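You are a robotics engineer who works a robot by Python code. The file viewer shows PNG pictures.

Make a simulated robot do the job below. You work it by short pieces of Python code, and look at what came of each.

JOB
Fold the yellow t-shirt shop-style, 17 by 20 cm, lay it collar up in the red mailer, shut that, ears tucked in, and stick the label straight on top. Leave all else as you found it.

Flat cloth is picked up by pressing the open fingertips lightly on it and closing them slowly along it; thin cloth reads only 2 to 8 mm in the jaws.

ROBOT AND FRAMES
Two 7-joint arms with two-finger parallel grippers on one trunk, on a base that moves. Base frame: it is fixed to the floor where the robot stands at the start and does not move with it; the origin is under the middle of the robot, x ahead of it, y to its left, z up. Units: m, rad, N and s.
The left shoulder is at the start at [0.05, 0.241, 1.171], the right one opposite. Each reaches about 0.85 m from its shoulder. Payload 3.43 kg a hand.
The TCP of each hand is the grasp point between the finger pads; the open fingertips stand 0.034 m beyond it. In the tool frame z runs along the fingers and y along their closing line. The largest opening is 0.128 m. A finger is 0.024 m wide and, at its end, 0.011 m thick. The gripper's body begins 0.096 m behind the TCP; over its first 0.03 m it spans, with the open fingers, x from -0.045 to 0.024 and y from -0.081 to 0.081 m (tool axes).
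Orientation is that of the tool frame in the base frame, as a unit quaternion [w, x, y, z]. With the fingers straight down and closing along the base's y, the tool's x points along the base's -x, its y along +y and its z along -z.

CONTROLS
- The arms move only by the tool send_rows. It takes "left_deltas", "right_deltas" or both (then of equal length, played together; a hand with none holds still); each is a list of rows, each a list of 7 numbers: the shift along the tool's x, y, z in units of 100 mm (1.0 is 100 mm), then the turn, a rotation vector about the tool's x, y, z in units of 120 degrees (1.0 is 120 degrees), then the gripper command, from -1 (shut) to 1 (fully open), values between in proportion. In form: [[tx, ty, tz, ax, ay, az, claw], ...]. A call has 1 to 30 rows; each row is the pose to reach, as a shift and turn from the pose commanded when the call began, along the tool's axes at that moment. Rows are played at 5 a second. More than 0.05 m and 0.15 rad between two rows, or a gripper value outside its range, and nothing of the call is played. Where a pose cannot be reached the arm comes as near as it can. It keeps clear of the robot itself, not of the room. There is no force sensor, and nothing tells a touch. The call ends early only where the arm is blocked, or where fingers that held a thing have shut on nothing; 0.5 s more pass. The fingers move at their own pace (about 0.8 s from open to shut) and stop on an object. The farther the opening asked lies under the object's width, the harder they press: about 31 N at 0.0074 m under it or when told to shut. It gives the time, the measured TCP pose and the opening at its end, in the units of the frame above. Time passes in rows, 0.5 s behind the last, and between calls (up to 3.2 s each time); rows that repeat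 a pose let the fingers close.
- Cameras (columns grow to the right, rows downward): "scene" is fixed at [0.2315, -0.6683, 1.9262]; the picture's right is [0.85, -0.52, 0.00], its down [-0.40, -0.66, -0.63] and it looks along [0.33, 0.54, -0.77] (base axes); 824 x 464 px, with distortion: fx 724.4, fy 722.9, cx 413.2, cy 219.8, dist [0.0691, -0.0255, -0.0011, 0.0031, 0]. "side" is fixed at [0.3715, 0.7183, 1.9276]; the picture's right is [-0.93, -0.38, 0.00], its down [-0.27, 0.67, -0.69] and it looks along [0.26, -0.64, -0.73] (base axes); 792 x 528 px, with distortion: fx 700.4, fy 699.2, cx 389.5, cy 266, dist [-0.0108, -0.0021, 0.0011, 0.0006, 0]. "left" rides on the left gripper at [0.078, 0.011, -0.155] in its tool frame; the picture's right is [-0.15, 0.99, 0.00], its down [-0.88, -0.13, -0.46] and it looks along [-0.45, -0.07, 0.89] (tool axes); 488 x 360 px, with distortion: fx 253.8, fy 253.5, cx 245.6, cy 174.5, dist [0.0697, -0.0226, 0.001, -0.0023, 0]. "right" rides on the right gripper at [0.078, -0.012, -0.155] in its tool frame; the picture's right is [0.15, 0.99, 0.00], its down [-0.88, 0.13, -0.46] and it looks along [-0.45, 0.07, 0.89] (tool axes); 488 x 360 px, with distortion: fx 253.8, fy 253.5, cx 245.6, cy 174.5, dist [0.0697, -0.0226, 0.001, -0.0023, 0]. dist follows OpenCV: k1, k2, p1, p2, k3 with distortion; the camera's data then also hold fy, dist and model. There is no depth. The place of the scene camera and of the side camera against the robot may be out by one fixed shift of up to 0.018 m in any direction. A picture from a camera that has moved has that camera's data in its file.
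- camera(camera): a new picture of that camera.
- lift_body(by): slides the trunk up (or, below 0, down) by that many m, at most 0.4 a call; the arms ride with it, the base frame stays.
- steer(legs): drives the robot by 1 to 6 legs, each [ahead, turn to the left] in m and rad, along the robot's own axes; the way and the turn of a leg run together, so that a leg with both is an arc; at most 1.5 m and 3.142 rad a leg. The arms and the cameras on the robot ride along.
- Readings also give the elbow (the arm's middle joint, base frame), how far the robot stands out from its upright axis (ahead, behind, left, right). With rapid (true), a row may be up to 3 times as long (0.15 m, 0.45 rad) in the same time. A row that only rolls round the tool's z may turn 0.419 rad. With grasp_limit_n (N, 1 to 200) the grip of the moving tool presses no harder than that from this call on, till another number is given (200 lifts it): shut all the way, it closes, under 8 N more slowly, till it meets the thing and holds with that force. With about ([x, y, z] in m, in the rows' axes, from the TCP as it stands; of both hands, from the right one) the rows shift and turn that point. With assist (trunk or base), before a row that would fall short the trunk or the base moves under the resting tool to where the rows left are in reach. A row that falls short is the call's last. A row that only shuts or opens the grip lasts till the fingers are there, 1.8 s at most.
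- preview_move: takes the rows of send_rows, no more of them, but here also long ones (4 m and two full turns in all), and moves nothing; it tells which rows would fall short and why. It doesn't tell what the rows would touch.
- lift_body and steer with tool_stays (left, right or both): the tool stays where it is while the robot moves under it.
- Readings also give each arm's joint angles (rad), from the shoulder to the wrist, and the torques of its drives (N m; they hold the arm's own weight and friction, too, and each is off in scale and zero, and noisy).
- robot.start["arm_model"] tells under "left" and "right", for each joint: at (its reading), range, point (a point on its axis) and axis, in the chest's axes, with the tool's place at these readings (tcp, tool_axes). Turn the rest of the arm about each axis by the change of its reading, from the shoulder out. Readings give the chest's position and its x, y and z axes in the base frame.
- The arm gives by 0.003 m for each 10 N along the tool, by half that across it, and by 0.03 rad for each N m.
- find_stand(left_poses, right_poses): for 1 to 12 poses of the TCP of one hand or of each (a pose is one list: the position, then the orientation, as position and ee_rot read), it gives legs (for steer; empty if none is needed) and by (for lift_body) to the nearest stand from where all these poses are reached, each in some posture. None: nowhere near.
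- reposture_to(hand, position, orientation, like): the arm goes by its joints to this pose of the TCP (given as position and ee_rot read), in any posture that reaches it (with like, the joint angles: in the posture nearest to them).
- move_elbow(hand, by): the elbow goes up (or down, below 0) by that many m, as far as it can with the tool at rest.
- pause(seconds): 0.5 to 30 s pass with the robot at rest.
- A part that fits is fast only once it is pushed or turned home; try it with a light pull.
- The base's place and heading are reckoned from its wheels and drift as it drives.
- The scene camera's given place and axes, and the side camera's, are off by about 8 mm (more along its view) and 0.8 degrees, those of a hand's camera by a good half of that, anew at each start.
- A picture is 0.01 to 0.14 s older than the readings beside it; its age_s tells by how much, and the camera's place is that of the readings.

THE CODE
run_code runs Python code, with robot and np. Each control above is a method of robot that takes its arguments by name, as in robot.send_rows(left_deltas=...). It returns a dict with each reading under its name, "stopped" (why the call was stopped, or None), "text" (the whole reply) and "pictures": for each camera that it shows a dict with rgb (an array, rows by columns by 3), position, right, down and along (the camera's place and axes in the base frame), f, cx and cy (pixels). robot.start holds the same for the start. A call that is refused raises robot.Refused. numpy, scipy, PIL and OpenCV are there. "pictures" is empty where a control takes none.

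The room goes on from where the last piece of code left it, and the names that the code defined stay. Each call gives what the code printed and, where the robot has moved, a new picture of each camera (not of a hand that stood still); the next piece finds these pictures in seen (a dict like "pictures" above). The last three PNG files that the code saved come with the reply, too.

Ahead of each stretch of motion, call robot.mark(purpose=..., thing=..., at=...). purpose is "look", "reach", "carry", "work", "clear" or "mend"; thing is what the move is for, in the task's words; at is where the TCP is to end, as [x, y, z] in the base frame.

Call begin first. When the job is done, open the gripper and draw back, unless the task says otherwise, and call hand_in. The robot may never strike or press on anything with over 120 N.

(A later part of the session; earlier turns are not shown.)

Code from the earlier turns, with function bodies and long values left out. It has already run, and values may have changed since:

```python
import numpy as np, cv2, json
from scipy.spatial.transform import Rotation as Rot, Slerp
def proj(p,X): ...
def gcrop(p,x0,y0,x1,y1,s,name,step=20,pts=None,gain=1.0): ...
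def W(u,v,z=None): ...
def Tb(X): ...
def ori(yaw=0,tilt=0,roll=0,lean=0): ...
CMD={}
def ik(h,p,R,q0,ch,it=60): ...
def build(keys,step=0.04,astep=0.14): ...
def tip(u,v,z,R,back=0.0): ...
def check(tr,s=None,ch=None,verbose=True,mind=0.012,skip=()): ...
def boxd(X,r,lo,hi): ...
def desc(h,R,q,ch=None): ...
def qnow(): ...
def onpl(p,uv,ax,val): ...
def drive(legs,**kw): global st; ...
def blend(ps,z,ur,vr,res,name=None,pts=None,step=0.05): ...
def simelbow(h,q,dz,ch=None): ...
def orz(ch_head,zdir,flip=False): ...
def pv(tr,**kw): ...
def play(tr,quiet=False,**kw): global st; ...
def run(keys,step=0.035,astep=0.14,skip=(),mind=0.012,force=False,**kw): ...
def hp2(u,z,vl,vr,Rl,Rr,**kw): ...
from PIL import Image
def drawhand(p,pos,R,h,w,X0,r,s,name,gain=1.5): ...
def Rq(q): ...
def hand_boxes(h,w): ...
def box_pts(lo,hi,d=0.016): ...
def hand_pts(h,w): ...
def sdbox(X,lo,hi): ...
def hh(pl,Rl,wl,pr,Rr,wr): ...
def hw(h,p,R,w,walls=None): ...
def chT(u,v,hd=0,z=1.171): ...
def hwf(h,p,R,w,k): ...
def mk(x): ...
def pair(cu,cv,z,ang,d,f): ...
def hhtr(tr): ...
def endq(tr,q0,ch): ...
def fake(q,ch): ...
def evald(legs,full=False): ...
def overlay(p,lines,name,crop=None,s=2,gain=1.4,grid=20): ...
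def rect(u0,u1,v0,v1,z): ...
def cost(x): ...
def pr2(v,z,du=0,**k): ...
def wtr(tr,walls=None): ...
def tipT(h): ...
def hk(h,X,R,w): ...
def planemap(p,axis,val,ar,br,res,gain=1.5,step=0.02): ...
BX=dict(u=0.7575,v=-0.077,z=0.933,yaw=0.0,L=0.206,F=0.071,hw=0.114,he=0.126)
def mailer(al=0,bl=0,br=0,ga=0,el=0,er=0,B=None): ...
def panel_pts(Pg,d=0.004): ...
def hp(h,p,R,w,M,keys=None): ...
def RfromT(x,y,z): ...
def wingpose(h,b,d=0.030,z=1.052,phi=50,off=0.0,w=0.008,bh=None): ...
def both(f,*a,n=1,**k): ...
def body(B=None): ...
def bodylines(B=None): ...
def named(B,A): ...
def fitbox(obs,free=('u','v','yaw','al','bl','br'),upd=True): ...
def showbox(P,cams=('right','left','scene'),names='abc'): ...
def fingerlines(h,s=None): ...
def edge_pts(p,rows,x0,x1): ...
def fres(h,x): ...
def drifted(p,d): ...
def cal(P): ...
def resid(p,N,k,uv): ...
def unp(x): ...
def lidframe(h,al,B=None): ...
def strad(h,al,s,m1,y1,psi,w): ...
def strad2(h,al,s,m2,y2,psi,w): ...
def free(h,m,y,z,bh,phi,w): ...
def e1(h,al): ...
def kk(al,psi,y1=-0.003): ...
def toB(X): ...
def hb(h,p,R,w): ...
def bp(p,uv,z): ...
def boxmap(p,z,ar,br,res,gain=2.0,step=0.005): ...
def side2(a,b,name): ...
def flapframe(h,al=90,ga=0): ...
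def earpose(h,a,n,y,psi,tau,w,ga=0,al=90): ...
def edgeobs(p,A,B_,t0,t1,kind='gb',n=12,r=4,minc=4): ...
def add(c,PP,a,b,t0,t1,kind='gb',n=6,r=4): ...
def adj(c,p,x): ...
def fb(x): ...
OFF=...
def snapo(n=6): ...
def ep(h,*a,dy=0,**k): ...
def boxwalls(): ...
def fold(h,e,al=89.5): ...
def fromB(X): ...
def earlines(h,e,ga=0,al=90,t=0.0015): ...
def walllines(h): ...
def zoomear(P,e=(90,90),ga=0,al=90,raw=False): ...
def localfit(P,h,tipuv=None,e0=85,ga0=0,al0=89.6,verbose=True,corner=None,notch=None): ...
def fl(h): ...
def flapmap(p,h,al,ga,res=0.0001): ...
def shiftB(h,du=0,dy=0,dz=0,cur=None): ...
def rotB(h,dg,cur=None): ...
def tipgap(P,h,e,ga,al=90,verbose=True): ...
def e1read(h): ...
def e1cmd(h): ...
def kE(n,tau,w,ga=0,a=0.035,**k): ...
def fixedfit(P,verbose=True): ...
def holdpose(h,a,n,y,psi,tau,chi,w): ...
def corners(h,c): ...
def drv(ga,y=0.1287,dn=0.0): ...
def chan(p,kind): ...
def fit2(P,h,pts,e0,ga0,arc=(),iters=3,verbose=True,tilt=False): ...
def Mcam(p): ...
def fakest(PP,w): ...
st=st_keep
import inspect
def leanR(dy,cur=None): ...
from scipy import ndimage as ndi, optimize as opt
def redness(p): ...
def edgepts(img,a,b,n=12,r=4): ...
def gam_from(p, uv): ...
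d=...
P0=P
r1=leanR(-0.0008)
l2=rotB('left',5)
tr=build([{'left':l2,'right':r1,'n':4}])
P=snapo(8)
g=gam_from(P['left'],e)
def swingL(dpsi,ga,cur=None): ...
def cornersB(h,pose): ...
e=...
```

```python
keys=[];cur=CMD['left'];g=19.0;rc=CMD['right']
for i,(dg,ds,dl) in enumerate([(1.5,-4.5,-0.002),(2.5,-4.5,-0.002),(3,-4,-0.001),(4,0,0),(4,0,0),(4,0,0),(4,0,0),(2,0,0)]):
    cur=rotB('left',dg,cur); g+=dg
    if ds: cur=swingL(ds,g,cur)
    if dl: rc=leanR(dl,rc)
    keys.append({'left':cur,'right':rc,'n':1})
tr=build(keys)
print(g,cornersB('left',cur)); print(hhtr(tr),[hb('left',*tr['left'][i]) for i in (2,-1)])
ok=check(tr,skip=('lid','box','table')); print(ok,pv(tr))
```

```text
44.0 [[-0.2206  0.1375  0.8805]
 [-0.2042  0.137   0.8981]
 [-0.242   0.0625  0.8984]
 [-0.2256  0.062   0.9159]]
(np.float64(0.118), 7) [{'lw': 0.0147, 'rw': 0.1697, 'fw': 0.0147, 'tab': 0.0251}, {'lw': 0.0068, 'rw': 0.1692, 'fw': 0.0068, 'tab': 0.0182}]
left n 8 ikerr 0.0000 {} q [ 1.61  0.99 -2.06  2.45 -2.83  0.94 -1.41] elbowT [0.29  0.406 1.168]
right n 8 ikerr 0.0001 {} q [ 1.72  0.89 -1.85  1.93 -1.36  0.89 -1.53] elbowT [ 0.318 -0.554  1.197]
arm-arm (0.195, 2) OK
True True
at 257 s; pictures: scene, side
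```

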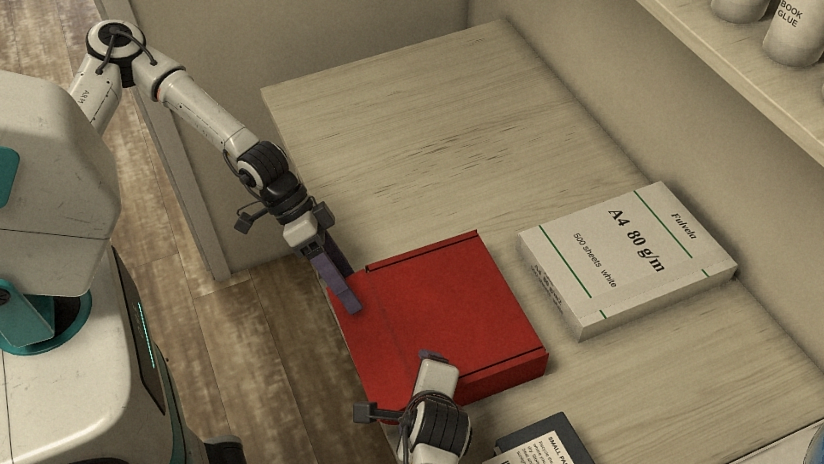

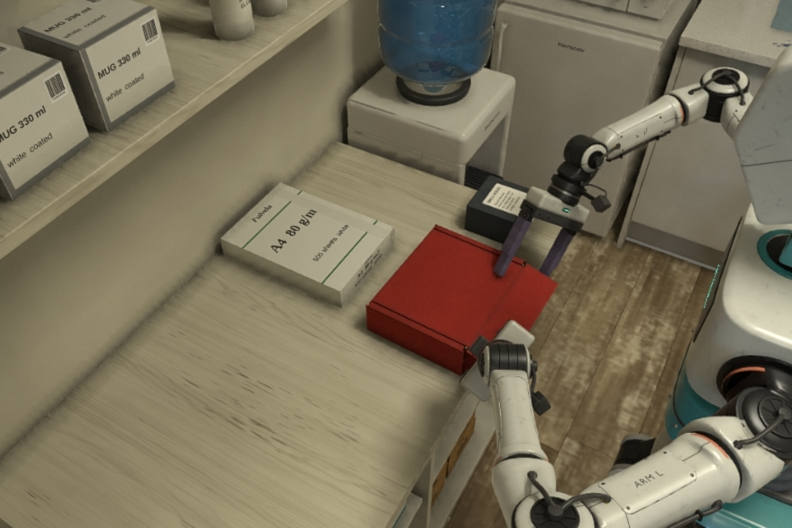

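```python
tr=build(keys[:6])
robot.mark(purpose='work',thing='front flap of the red mailer',at=list(map(float,tr['left'][-1][0])))
play(tr)
print(e1read('left'),e1read('right'),st['left_joint torques'],st['right_joint torques'])
P=snapo(6)
gcrop(P['right'],110,60,310,240,5,'a.png',20,gain=1.8)
gcrop(P['left'],160,90,360,270,5,'b.png',20,gain=1.8)
```

```text
left T [0.4832 0.0347 0.9287] err [-0.0009 -0.0004  0.0041] rot 0.019 w 0.0802 elbowT [0.288 0.407 1.184] q [ 1.7   1.   -2.04  2.43 -2.59  0.88 -1.5 ]
right T [ 0.5166 -0.1962  0.9434] err [ 0.0007 -0.0001  0.004 ] rot 0.021 w 0.1008 elbowT [ 0.315 -0.558  1.195] q [ 1.72  0.9  -1.84  1.95 -1.36  0.88 -1.52]
t 258.6 chestT [ 0.057 -0.086  1.17 ] stopped None
[[-0.226   0.1364  0.8863]
 [-0.2081  0.136   0.9022]
 [-0.2463  0.0617  0.9072]
 [-0.2283  0.0613  0.9231]] [[-0.2439 -0.1322  0.8926]
 [-0.2241 -0.1449  0.888 ]
 [-0.1886 -0.0631  0.9409]
 [-0.1688 -0.0758  0.9363]] [7.83, -1.12, 1.27, 0.74, -0.16, 0.37, -0.2] [11.95, -0.93, 5.05, -0.12, 0.16, 0.63, -0.03]
at 259 s; pictures: scene, right, left, side, a.png, b.png
```

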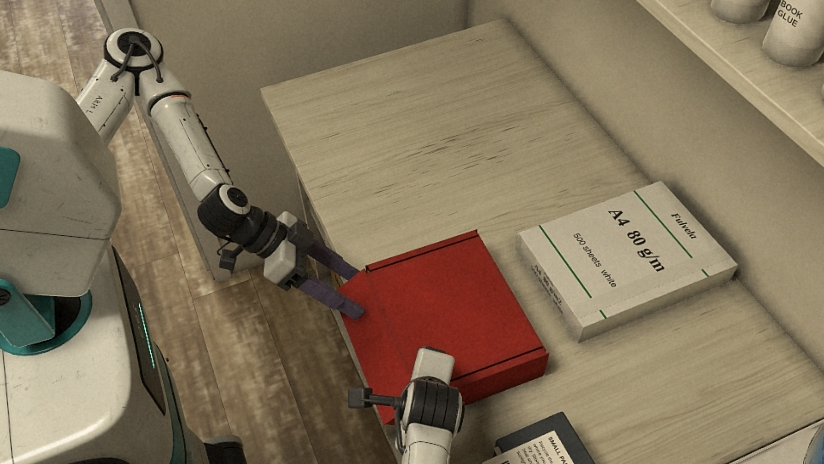

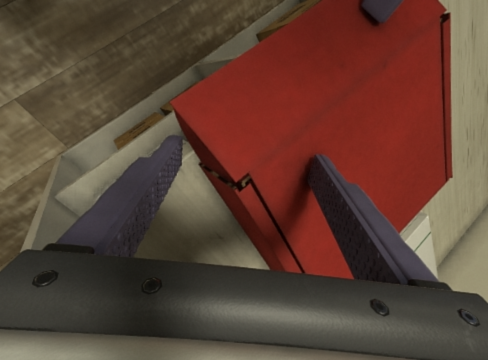

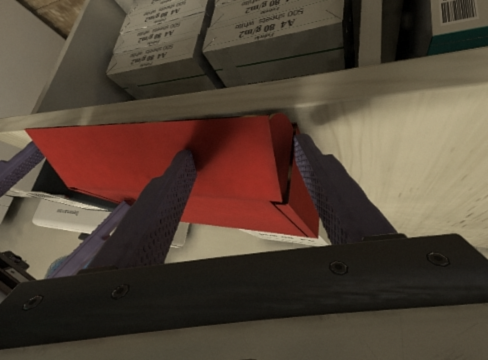

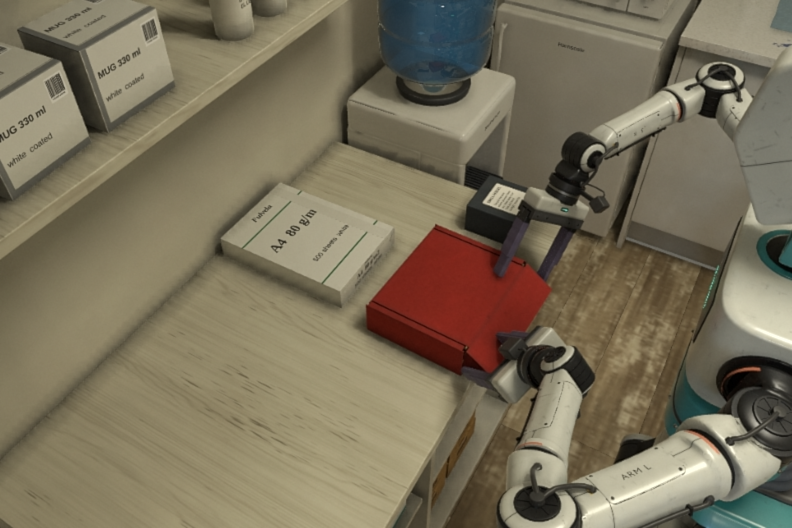

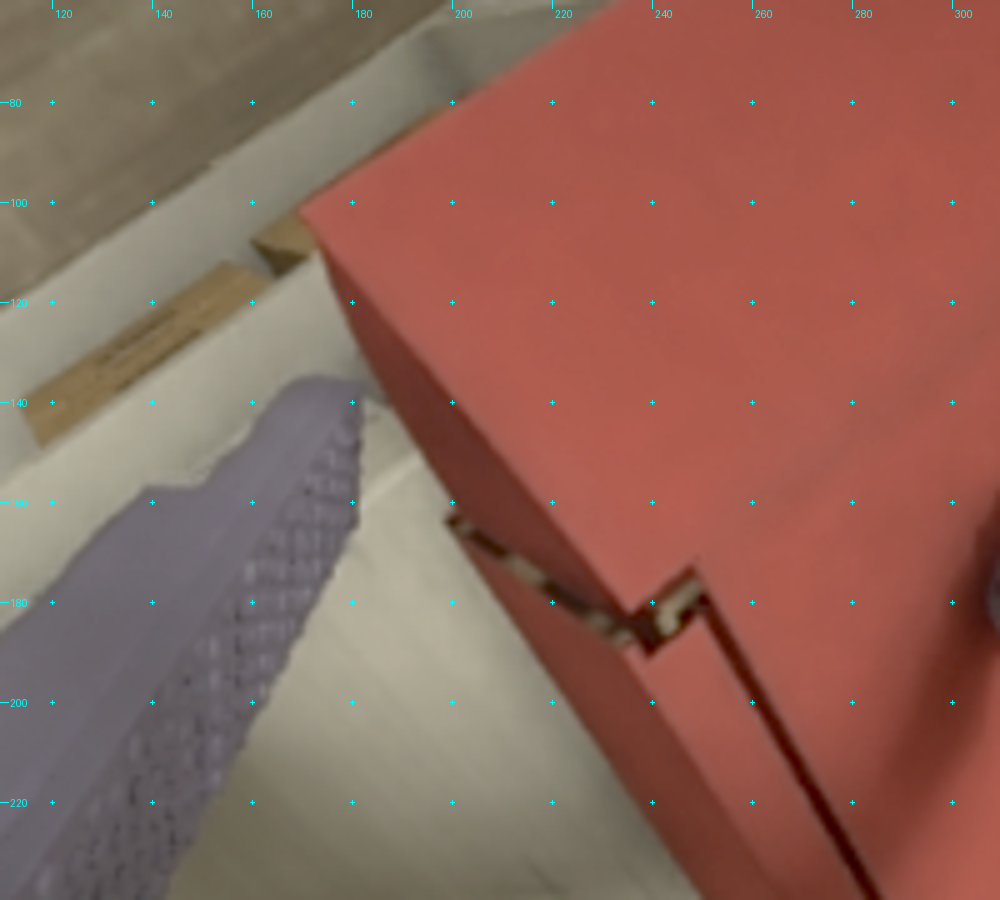

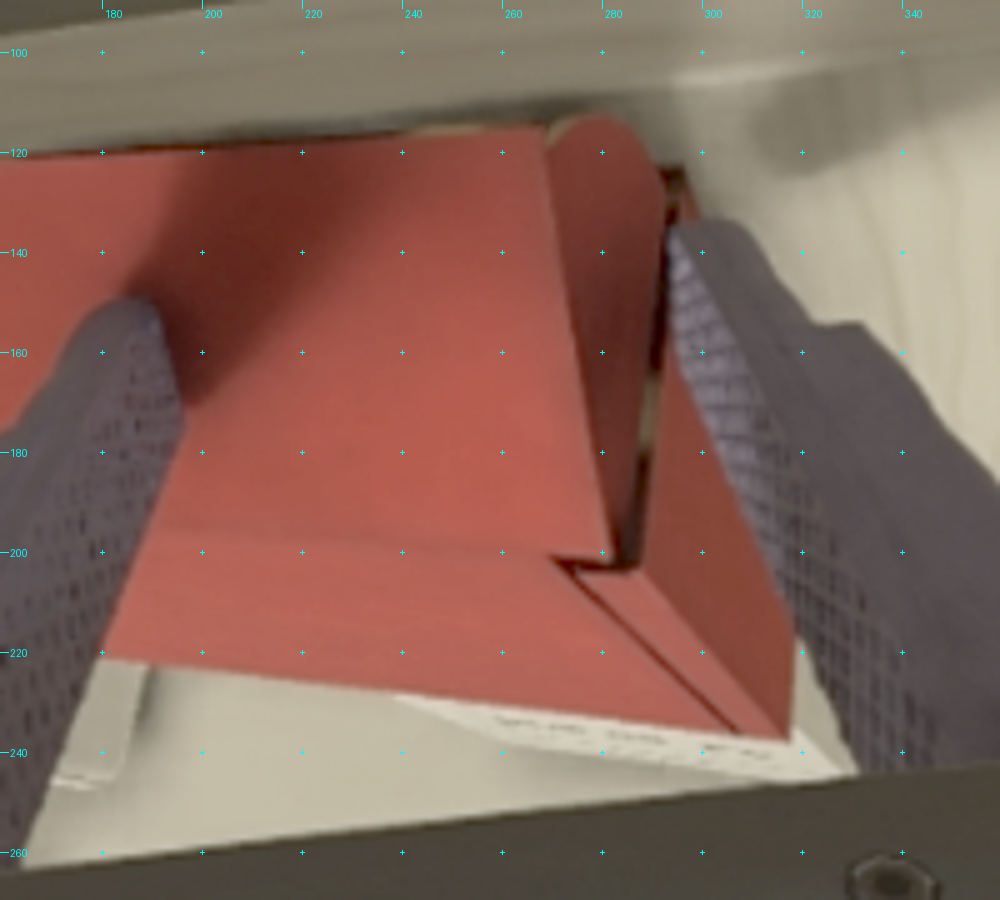

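```python
def pushpose(ga,tau,y=-0.042,l=0.048,w=0.08,back=0.0):
    H,A,N,Y=flapframe('left',90,ga); R=ori(np.degrees(BX['yaw']),tau)
    X=H+l*A-(0.0035+back)*N+y*Y
    return (W(*(X-OFF['left']))-R.apply([-0.012,0,0.034]),R,w)
H,A,N,Y=flapframe('left',90,33); print(N)
c=swingL(-20,38); c=rotB('left',-17,c); print(cornersB('left',c))
k0=c
p1=pushpose(12,28,y=0.06); p2=pushpose(13,28,y=-0.03); 
keys=[{'left':k0,'n':3},{'left':p1,'n':2},{'left':p2,'n':3}]
r1=shiftB('right',0,0,-0.003)
gs=[20,28,36,44,52,60,67,74,80,85,89,92]
for i,g in enumerate(gs): keys.append({'left':pushpose(g,28+12*(g-13)/79),'right':r1,'n':1})
tr=build(keys)
for i in (2,4,7,8,10,len(tr['left'])-1): print(i,cornersB('left',tr['left'][i]).round(4).tolist())
print(hhtr(tr),[hb('left',*tr['left'][i]) for i in (2,-1)])
print([hp('left',*tr['left'][i],mailer(90,90,90,20,90,90)) for i in range(0,9)])
ok=check(tr,skip=('lid','box','table')); print(ok,pv(tr))
```

```text
[ 0.5442 -0.0212 -0.8387]
[[-0.249   0.1424  0.9161]
 [-0.227   0.1415  0.9256]
 [-0.2519  0.0625  0.9154]
 [-0.2299  0.0616  0.9249]]
2 [[-0.2432, 0.1417, 0.9068], [-0.222, 0.1407, 0.918], [-0.2497, 0.0621, 0.9118], [-0.2285, 0.0611, 0.923]]
4 [[-0.2615, 0.1212, 0.9148], [-0.2399, 0.1208, 0.9252], [-0.263, 0.0412, 0.9144], [-0.2414, 0.0408, 0.9248]]
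7 [[-0.274, 0.04, 0.913], [-0.2528, 0.04, 0.9242], [-0.274, -0.04, 0.913], [-0.2528, -0.04, 0.9242]]
8 [[-0.2739, 0.01, 0.9127], [-0.2528, 0.01, 0.924], [-0.2739, -0.07, 0.9127], [-0.2528, -0.07, 0.924]]
10 [[-0.27, -0.002, 0.8998], [-0.2492, -0.002, 0.9119], [-0.27, -0.082, 0.8998], [-0.2492, -0.082, 0.9119]]
20 [[-0.2254, -0.002, 0.8678], [-0.207, -0.002, 0.8833], [-0.2254, -0.082, 0.8678], [-0.207, -0.082, 0.8833]]
(np.float64(0.031), 20) [{'lw': 0.023, 'rw': 0.1673, 'fw': 0.023, 'tab': 0.0482}, {'lw': 0.1053, 'rw': 0.023, 'fw': 0.0059, 'tab': 0.0079}]
[{'lid': (0.0246, 'f-'), 'flap': (-0.0067, 'f-'), 'wl': (0.0283, 'f+'), 'el': (0.0107, 'f+'), 'wr': (0.1657, 'f-'), 'er': (0.1726, 'f-')}, {'lid': (0.0244, 'f-'), 'flap': (-0.0061, 'f-'), 'wl': (0.032, 'f+'), 'el': (0.0119, 'f+'), 'wr': (0.1651, 'f-'), 'er': (0.1721, 'f-')}, {'lid': (0.0246, 'f-'), 'flap': (-0.0033, 'f-'), 'wl': (0.0357, 'f+'), 'el': (0.0131, 'f+'), 'wr': (0.1651, 'g-'), 'er': (0.1708, 'g-')}, {'lid': (0.0254, 'f-'), 'flap': (0.0001, 'f-'), 'wl': (0.0396, 'f+'), 'el': (0.0141, 'f+'), 'wr': (0.1633, 'g-'), 'er': (0.1692, 'g-')}, {'lid': (0.0355, 'f+'), 'flap': (0.0029, 'f-'), 'wl': (0.0435, 'f+'), 'el': (0.0029, 'f+'), 'wr': (0.1475, 'g-'), 'er': (0.1494, 'g-')}, {'lid': (0.048, 'f+'), 'flap': (0.0059, 'f+'), 'wl': (0.0564, 'f+'), 'el': (0.0157, 'f+'), 'wr': (0.1334, 'f-'), 'er': (0.1295, 'g-')}, {'lid': (0.048, 'f-'), 'flap': (0.0057, 'f+'), 'wl': (0.0658, 'f+'), 'el': (0.0443, 'f+'), 'wr': (0.107, 'f-'), 'er': (0.1007, 'g-')}, {'lid': (0.048, 'f+'), 'flap': (0.0054, 'f+'), 'wl': (0.0851, 'f+'), 'el': (0.0741, 'f+'), 'wr': (0.0831, 'f-'), 'er': (0.0713, 'f-')}, {'lid': (0.048, 'f+'), 'flap': (0.0052, 'f+'), 'wl': (0.1094, 'f+'), 'el': (0.1031, 'g+'), 'wr': (0.0644, 'f-'), 'er': (0.0416, 'f-')}]
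left n 21 ikerr 0.0002 {} q [ 1.79  0.   -2.03  2.   -2.22  1.38 -1.01] elbowT [0.411 0.14  1.227]
right n 21 ikerr 0.0001 {} q [ 1.71  0.89 -1.84  1.93 -1.37  0.89 -1.53] elbowT [ 0.318 -0.554  1.195]
arm-arm (0.012, 9) OK
True True
at 259 s; pictures: scene, side
```

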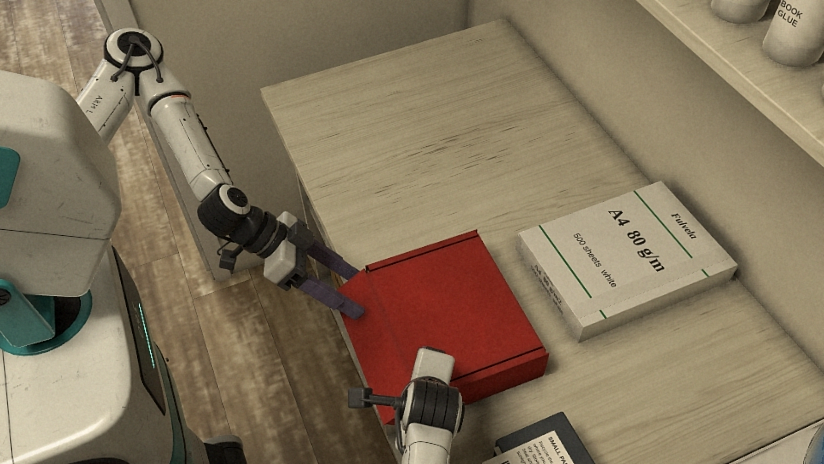

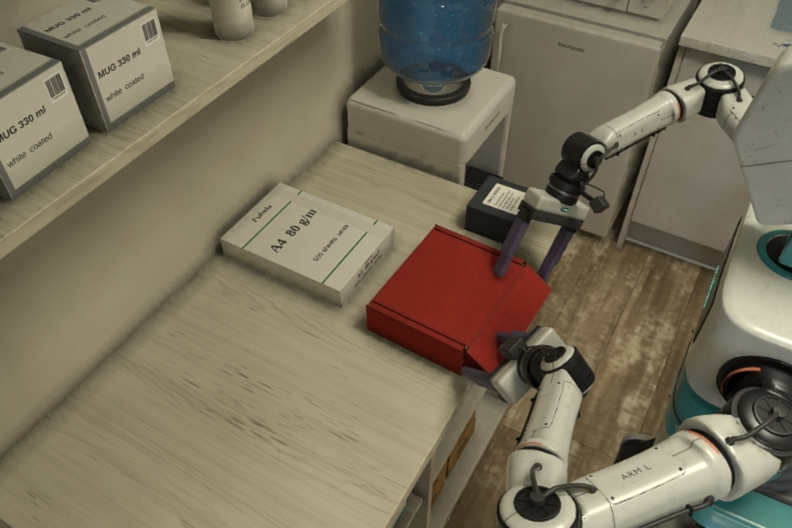

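```python
c=swingL(-20,38); k0=rotB('left',-20,c)
keys=[{'left':k0,'n':3},{'left':pushpose(11,29,y=0.065),'n':2},{'left':pushpose(13,31,y=-0.033),'n':3}]
tr=build(keys); tr2=dict(tr,right=[CMD['right']]*len(tr['left']))
print(hhtr(tr2)); print([hp('left',*x,mailer(90,90,90,20,90,90))['flap'] for x in tr['left']])
ok=check(tr,skip=('lid','box','table')) and pv(tr)
if ok:
    robot.mark(purpose='reach',thing='middle of the front flap of the red mailer',at=list(map(float,tr['left'][-1][0])))
    play(tr)
    print(e1read('left'),e1read('right'),st['left_joint torques'],st['right_joint torques'])
    P=snapo(6)
    gcrop(P['right'],110,60,310,240,5,'a.png',20,gain=1.8)
    gcrop(P['side'],400,220,600,400,5,'b.png',20,gain=1.6)
```

```text
(np.float64(0.042), 8)
[(-0.0066, 'f-'), (-0.0051, 'f-'), (-0.0018, 'f-'), (0.0026, 'f-'), (0.0043, 'f+'), (0.0063, 'f+'), (0.0055, 'f+'), (0.0047, 'f+'), (0.0039, 'f+')]
left n 9 ikerr 0.0001 {} q [ 1.89  0.09 -1.88  2.1  -1.94  1.39 -1.1 ] elbowT [0.403 0.164 1.261]
arm-arm (0.023, 8) OK
left T [ 0.4446 -0.1088  0.9473] err [-0.0005 -0.0007  0.0003] rot 0.004 w 0.08 elbowT [0.404 0.163 1.259] q [ 1.88  0.08 -1.87  2.09 -1.94  1.4  -1.11]
right T [ 0.5167 -0.1964  0.9435] err [ 0.0008 -0.0003  0.0041] rot 0.020 w 0.1004 elbowT [ 0.315 -0.558  1.196] q [ 1.72  0.9  -1.84  1.95 -1.36  0.88 -1.52]
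t 260.8 chestT [ 0.057 -0.086  1.17 ] stopped None
[[-0.2737  0.0064  0.912 ]
 [-0.2531  0.0064  0.9244]
 [-0.2739 -0.0736  0.9117]
 [-0.2533 -0.0736  0.9241]] [[-0.2437 -0.1324  0.8928]
 [-0.2238 -0.145   0.8882]
 [-0.1887 -0.0635  0.9408]
 [-0.1688 -0.0761  0.9362]] [11.33, 1.35, 3.76, -0.67, -0.95, -0.06, 0.03] [11.42, -0.49, 4.85, 0.27, 0.19, 0.32, -0.07]
at 261 s; pictures: scene, left, side, a.png, b.png
```

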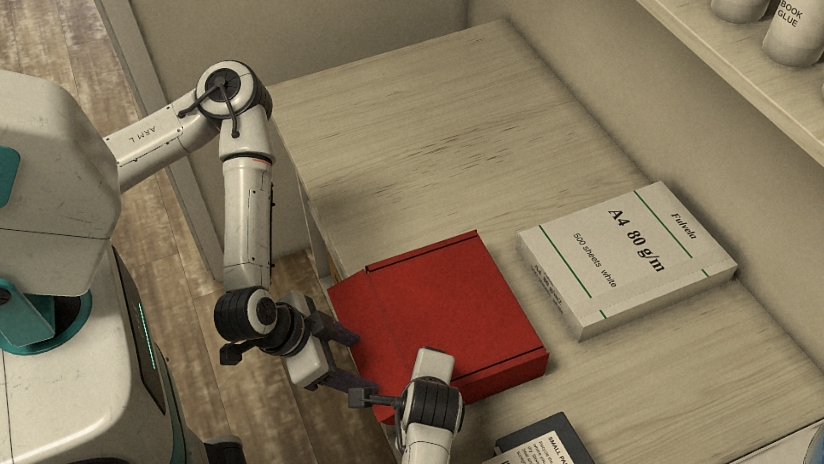

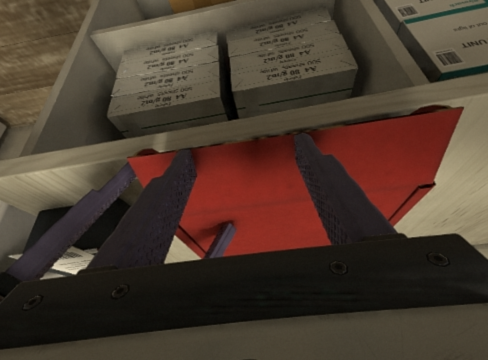

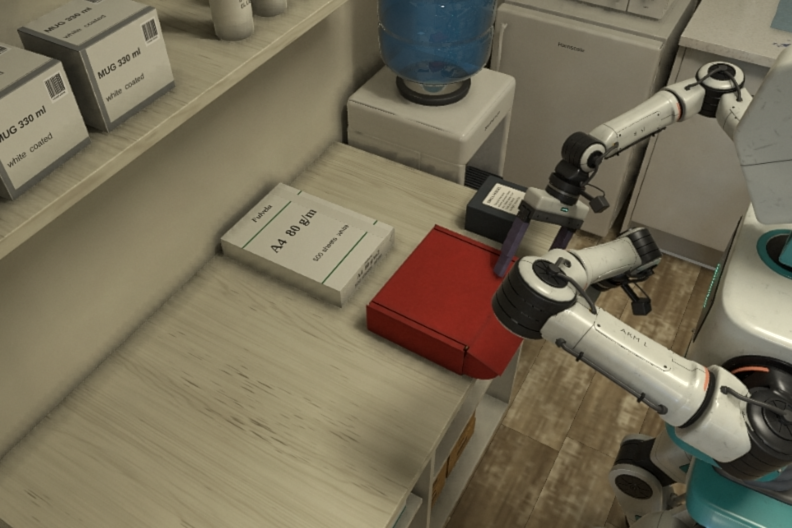

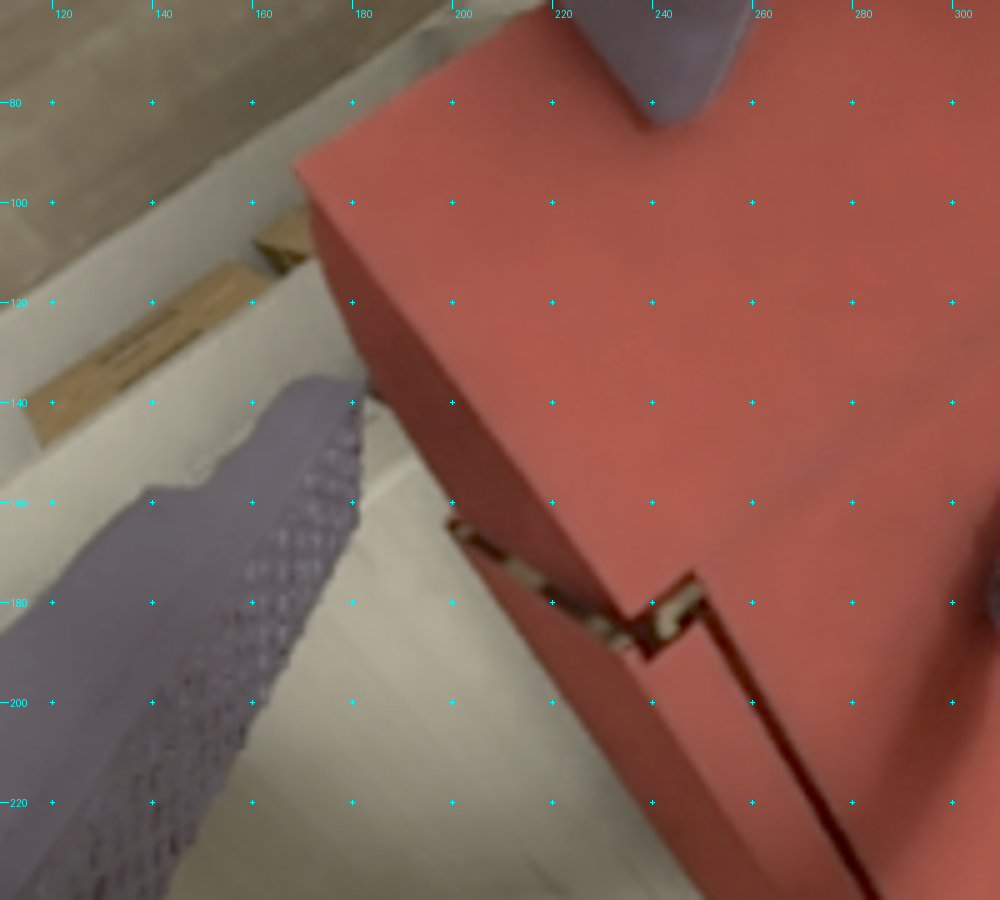

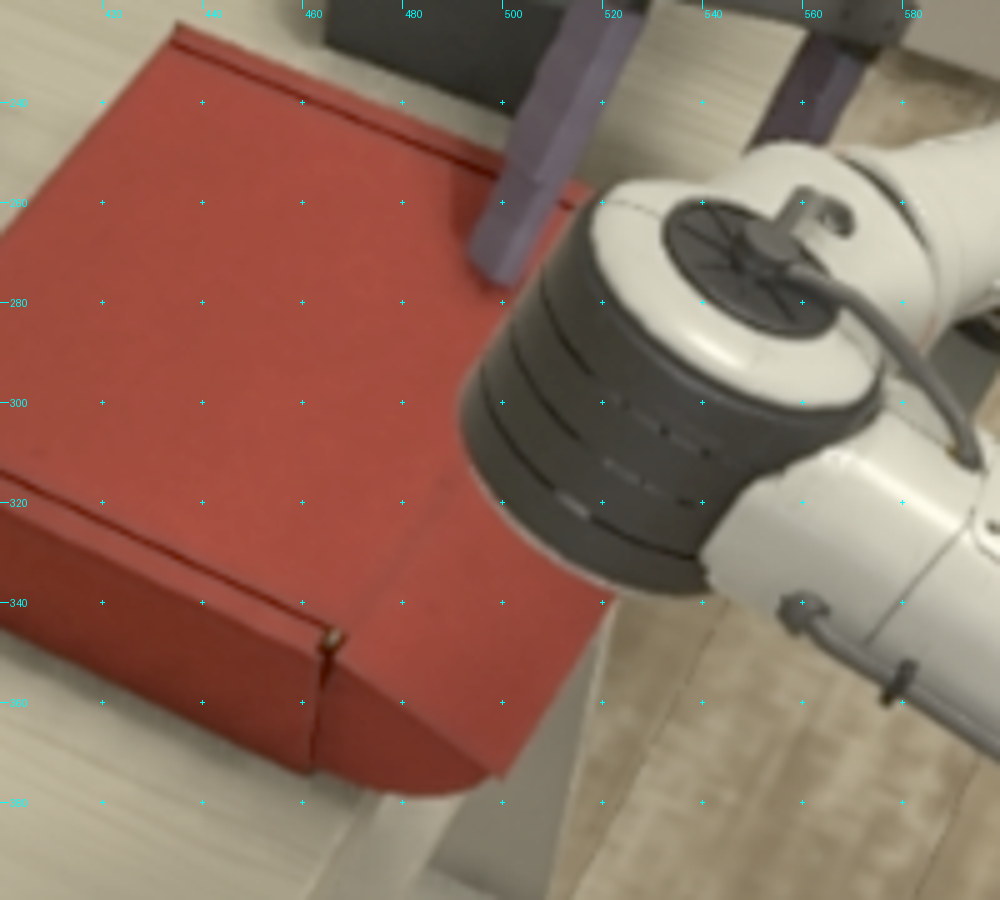

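```python
r1=shiftB('right',0,0,-0.003)
keys=[]
for g in [21,29,37,45,53,61,68,75,81,86,90,93]: keys.append({'left':pushpose(g,31+10*(g-13)/80,y=-0.033),'right':r1,'n':1})
tr=build(keys); print(hhtr(tr),hb('left',*tr['left'][-1]))
ok=check(tr,skip=('lid','box','table')) and pv(tr)
if ok:
    robot.mark(purpose='work',thing='front flap of the red mailer',at=list(map(float,tr['left'][-1][0])))
    play(tr)
    print(e1read('left'),cornersB('left',CMD['left']),e1read('right'),st['left_joint torques'],st['right_joint torques'])
    P=snapo(6)
    gcrop(P['right'],130,80,330,260,5,'a.png',20,gain=1.8)
    gcrop(P['side'],400,220,600,400,5,'b.png',20,gain=1.6)
```

```text
(np.float64(0.04), 11) {'lw': 0.0964, 'rw': 0.0317, 'fw': 0.0051, 'tab': 0.0076}
left n 12 ikerr 0.0002 {} q [ 1.79  0.02 -2.06  2.03 -2.25  1.38 -0.98] elbowT [0.411 0.144 1.23 ]
right n 12 ikerr 0.0001 {} q [ 1.71  0.89 -1.85  1.94 -1.37  0.89 -1.53] elbowT [ 0.318 -0.554  1.195]
arm-arm (0.024, 0) OK
left T [ 0.482  -0.1113  0.9015] err [-0.0061 -0.0015  0.0004] rot 0.015 w 0.08 elbowT [0.412 0.144 1.23 ] q [ 1.8   0.02 -2.05  2.04 -2.25  1.38 -0.98]
right T [ 0.5197 -0.1961  0.9424] err [0.0039 0.     0.006 ] rot 0.034 w 0.1014 elbowT [ 0.315 -0.558  1.195] q [ 1.71  0.9  -1.84  1.94 -1.38  0.87 -1.52]
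t 263.5 chestT [ 0.057 -0.086  1.17 ] stopped None
[[-0.2301  0.005   0.8677]
 [-0.2118  0.0048  0.8833]
 [-0.2311 -0.075   0.8679]
 [-0.2129 -0.0752  0.8835]] [[-0.2243  0.007   0.8675]
 [-0.2062  0.007   0.8832]
 [-0.2243 -0.073   0.8675]
 [-0.2062 -0.073   0.8832]] [[-0.2405 -0.1317  0.891 ]
 [-0.2207 -0.1445  0.8866]
 [-0.1849 -0.0628  0.9405]
 [-0.1651 -0.0756  0.936 ]] [13.85, 4.33, 2.4, -3.52, -1.93, 1.36, 0.08] [9.33, -1.28, 2.82, 2.48, 0.7, 1.82, -0.2]
at 264 s; pictures: scene, right, left, side, a.png, b.png
```

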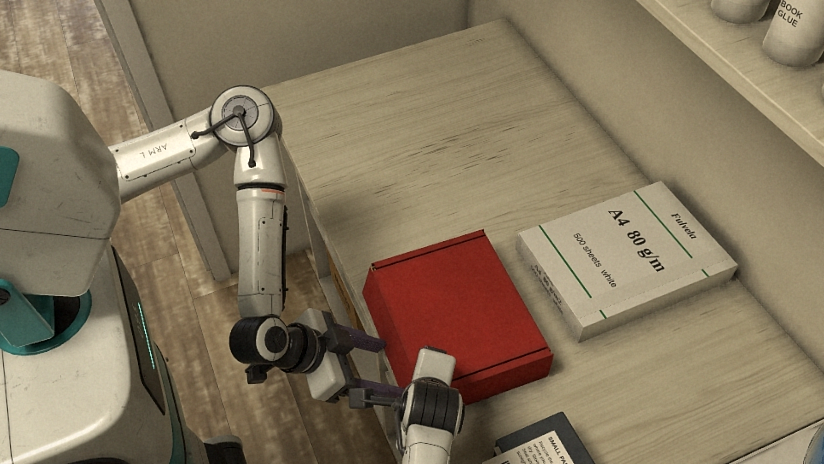

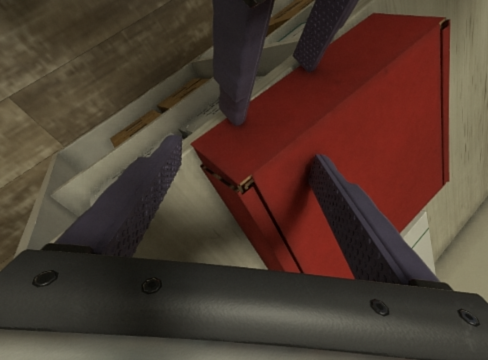

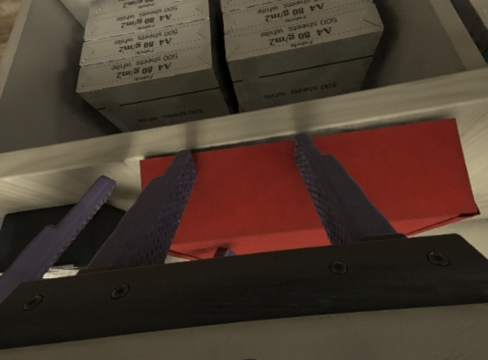

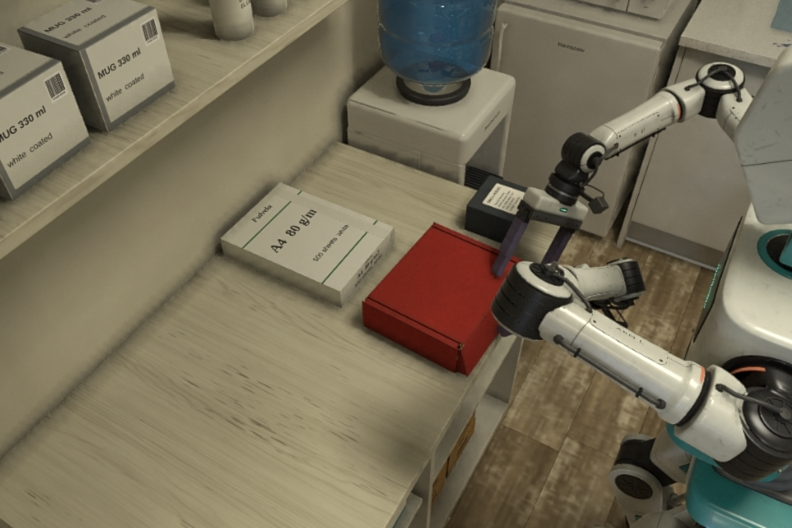

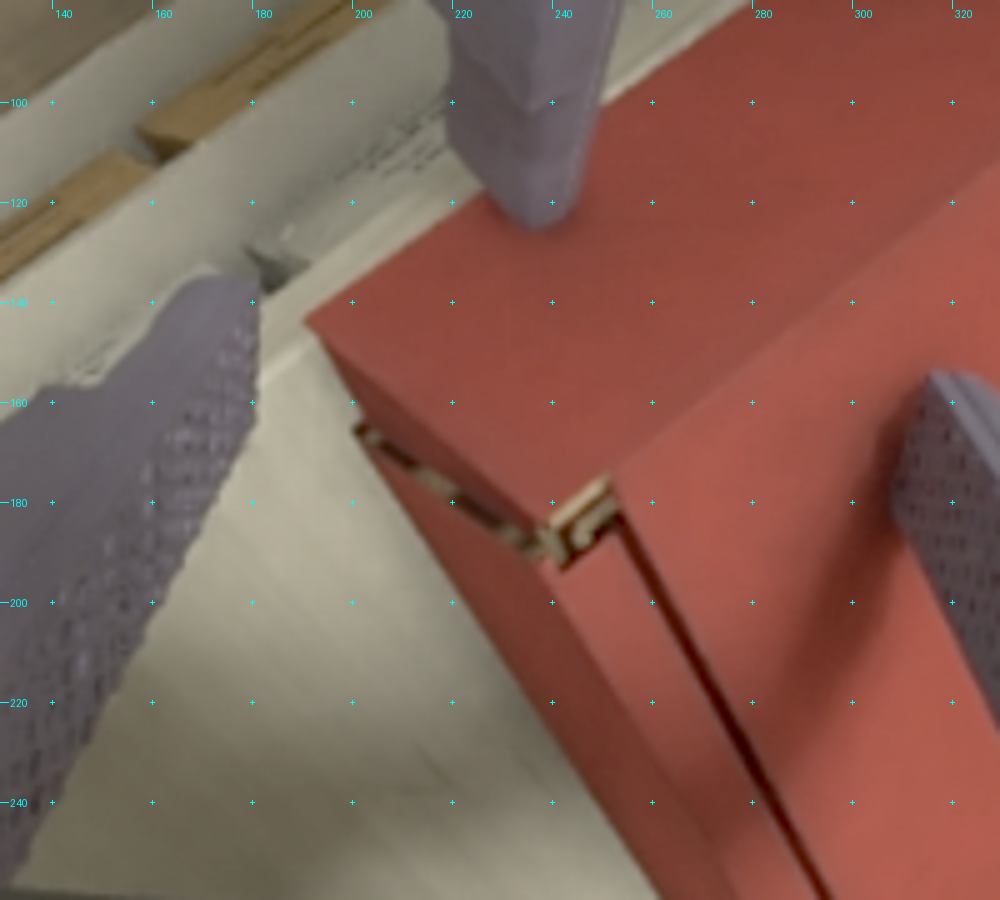

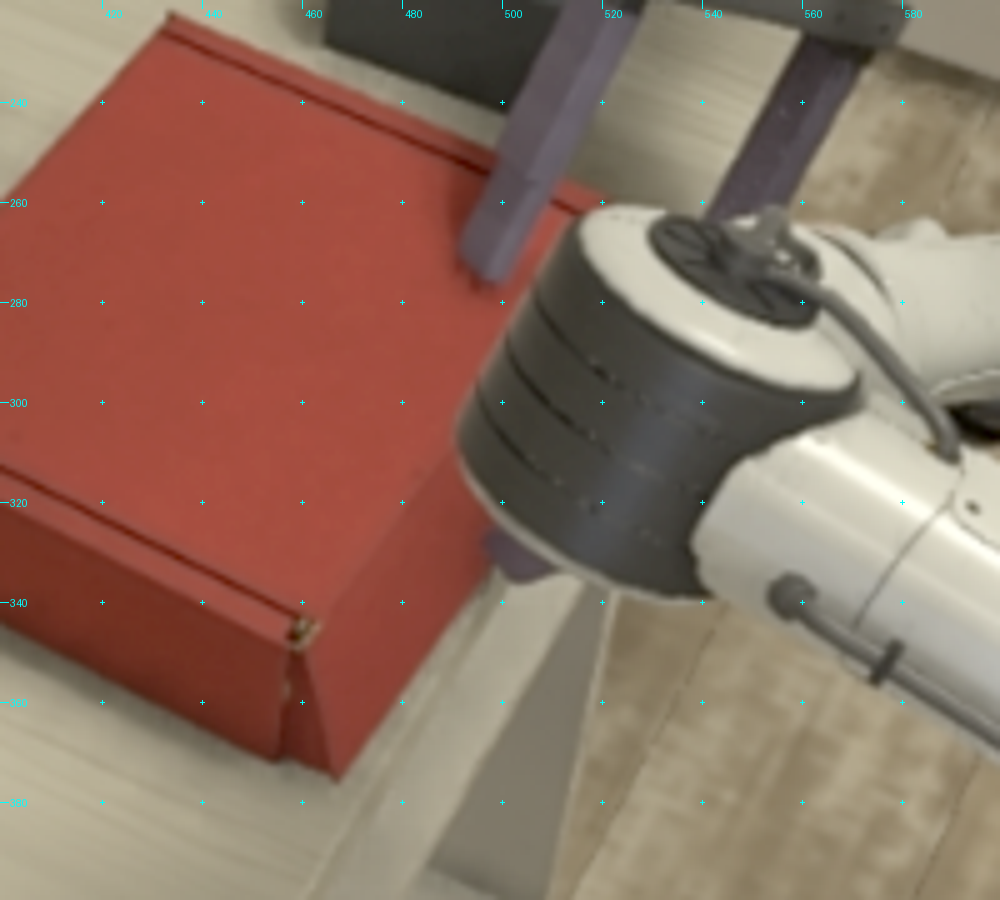

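```python
print(fixedfit(P))
r1=shiftB('right',-0.002,0,-0.006)
keys=[{'right':r1,'n':2},{'left':shiftB('left',0.018,0,-0.0005),'right':shiftB('right',-0.002,0,0,r1),'n':5}]
tr=build(keys); print(hhtr(tr))
ok=check(tr,skip=('lid','box','table')) and pv(tr)
if ok:
    robot.mark(purpose='work',thing='front flap of the red mailer',at=list(map(float,tr['left'][-1][0])))
    play(tr)
    print(e1read('left'),cornersB('left',CMD['left']),e1read('right'),st['left_joint torques'],st['right_joint torques'])
    P=snapo(6)
    gcrop(P['right'],130,80,330,260,5,'a.png',20,gain=1.8)
    gcrop(P['side'],400,220,600,400,5,'b.png',20,gain=1.6)
```

```text
u 0.7385 v -0.0860 yaw -0.0591 tip -0.50 deg med 0.33 34
[ 0.7385 -0.086  -0.0591 -0.0088]
(np.float64(0.03), 6)
left n 7 ikerr 0.0001 {} q [ 1.79  0.03 -2.06  1.98 -2.25  1.34 -1.03] elbowT [0.41  0.149 1.23 ]
right n 7 ikerr 0.0002 {} q [ 1.7   0.89 -1.85  1.95 -1.39  0.87 -1.52] elbowT [ 0.317 -0.555  1.193]
arm-arm (0.043, 4) OK
left T [ 0.4974 -0.1116  0.8988] err [-0.0086 -0.0011 -0.0018] rot 0.021 w 0.08 elbowT [0.412 0.148 1.229] q [ 1.79  0.03 -2.06  1.99 -2.24  1.34 -1.03]
right T [ 0.5189 -0.196   0.9409] err [ 0.007  -0.      0.0105] rot 0.056 w 0.102 elbowT [ 0.313 -0.56   1.193] q [ 1.71  0.92 -1.84  1.96 -1.4   0.84 -1.5 ]
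t 265.1 chestT [ 0.056 -0.086  1.17 ] stopped None
[[-0.2149  0.0054  0.865 ]
 [-0.1965  0.0051  0.8804]
 [-0.2159 -0.0746  0.8649]
 [-0.1976 -0.0749  0.8804]] [[-0.2063  0.007   0.867 ]
 [-0.1882  0.007   0.8827]
 [-0.2063 -0.073   0.867 ]
 [-0.1882 -0.073   0.8827]] [[-0.2407 -0.1309  0.8887]
 [-0.221  -0.1438  0.8844]
 [-0.1851 -0.0627  0.9403]
 [-0.1653 -0.0756  0.936 ]] [16.56, 5.61, 3.4, -6.09, -3.22, 1.91, 0.19] [4.15, -2.57, -1.39, 4.48, 1.16, 3.29, -0.25]
at 265 s; pictures: scene, left, side, a.png, b.png
```

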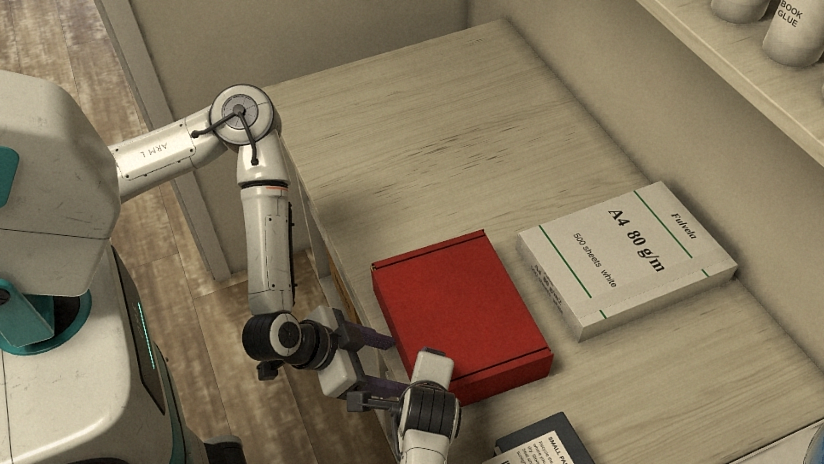

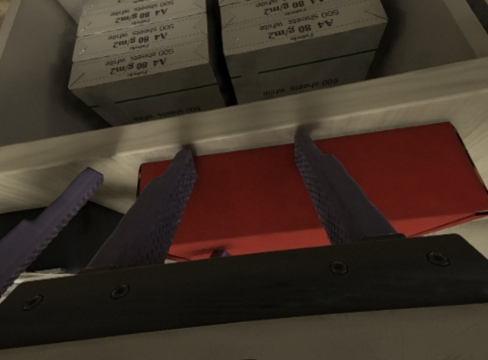

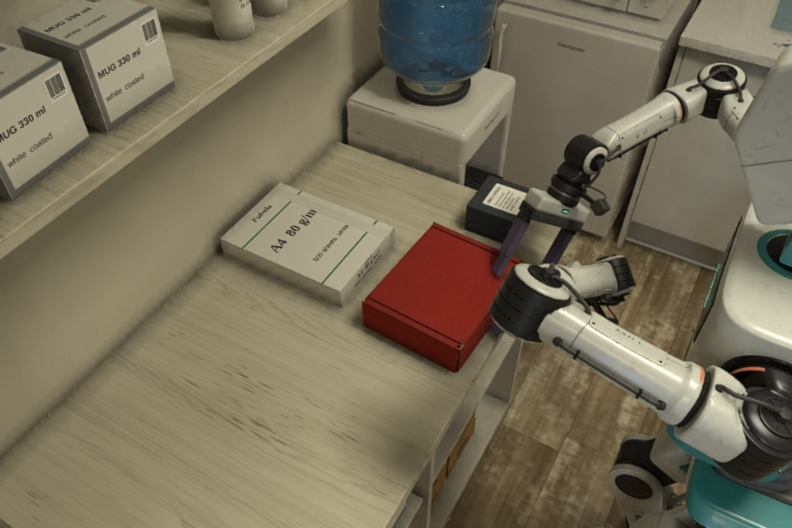

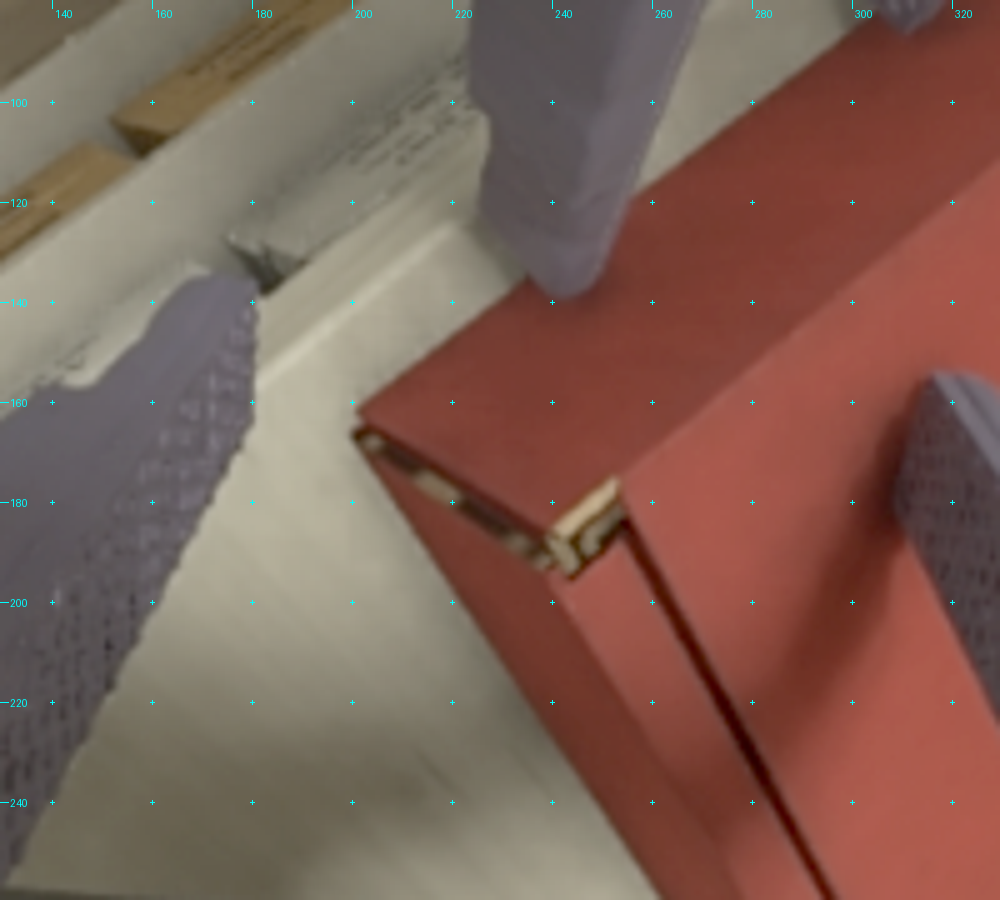

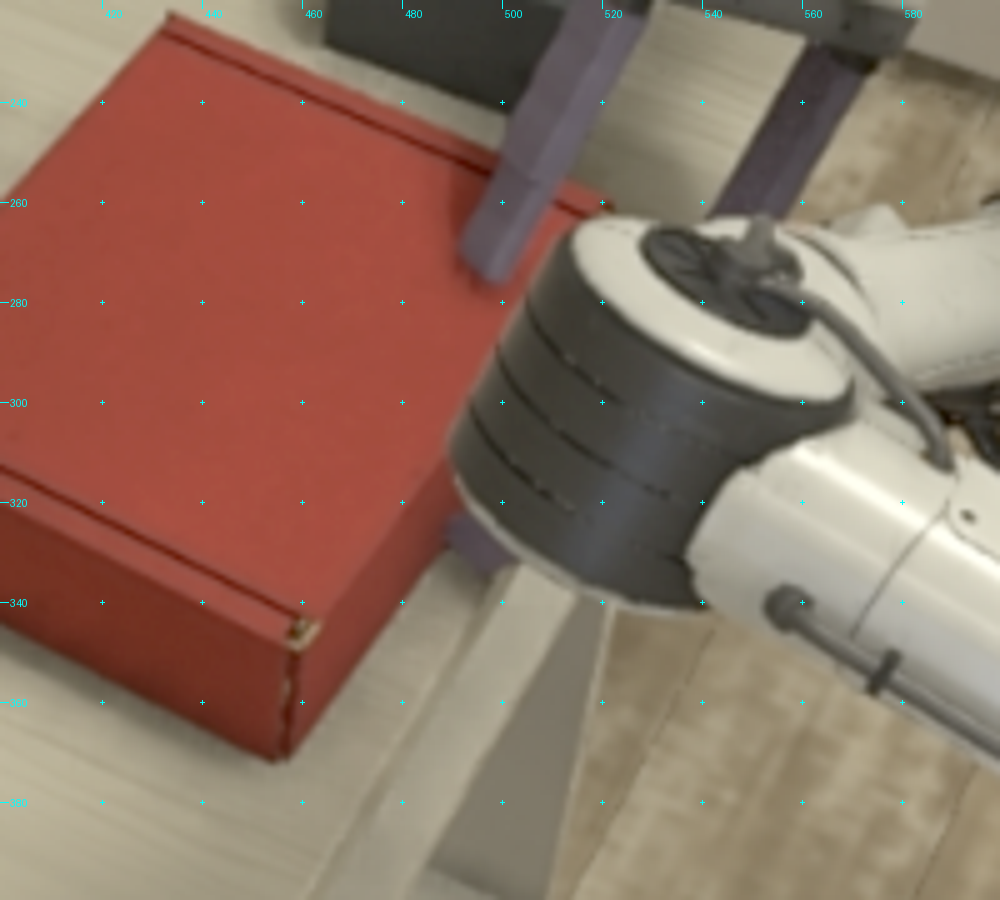

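```python
Pshut=P
keys=[{'left':shiftB('left',-0.012,0,0.001),'right':shiftB('right',0.003,0,0.002),'n':2},{'left':shiftB('left',-0.034,0,0.006),'right':shiftB('right',0.007,0,0.008),'n':2}]
tr=build(keys); print(hhtr(tr))
ok=check(tr,skip=('lid','box','table')) and pv(tr)
if ok:
    robot.mark(purpose='clear',thing='front flap of the red mailer',at=list(map(float,tr['left'][-1][0])))
    play(tr)
    print(e1read('left'),e1read('right'))
    P=snapo(6)
    gcrop(P['right'],130,80,330,260,5,'a.png',20,gain=1.8)
    gcrop(P['side'],400,220,600,400,5,'b.png',20,gain=1.6)
```

```text
(np.float64(0.035), 0)
left n 4 ikerr 0.0001 {} q [ 1.8   0.01 -2.04  2.07 -2.24  1.42 -0.94] elbowT [0.409 0.141 1.234]
right n 4 ikerr 0.0000 {} q [ 1.71  0.88 -1.84  1.92 -1.36  0.9  -1.54] elbowT [ 0.319 -0.553  1.195]
arm-arm (0.043, 0) OK
left T [ 0.4723 -0.1104  0.9065] err [ 0.0002 -0.0012 -0.0001] rot 0.002 w 0.08 elbowT [0.411 0.141 1.233] q [ 1.8   0.   -2.04  2.07 -2.24  1.42 -0.95]
right T [ 0.5199 -0.1961  0.943 ] err [0.0011 0.0002 0.0046] rot 0.025 w 0.1008 elbowT [ 0.316 -0.556  1.195] q [ 1.71  0.9  -1.83  1.94 -1.36  0.88 -1.53]
t 267.0 chestT [ 0.057 -0.086  1.17 ] stopped None
[[-0.24    0.0058  0.873 ]
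 [-0.2219  0.0058  0.8887]
 [-0.2401 -0.0742  0.8728]
 [-0.222  -0.0742  0.8886]] [[-0.2404 -0.1318  0.8921]
 [-0.2206 -0.1445  0.8875]
 [-0.1852 -0.0629  0.9407]
 [-0.1654 -0.0756  0.9361]]
at 267 s; pictures: scene, left, side, a.png, b.png
```

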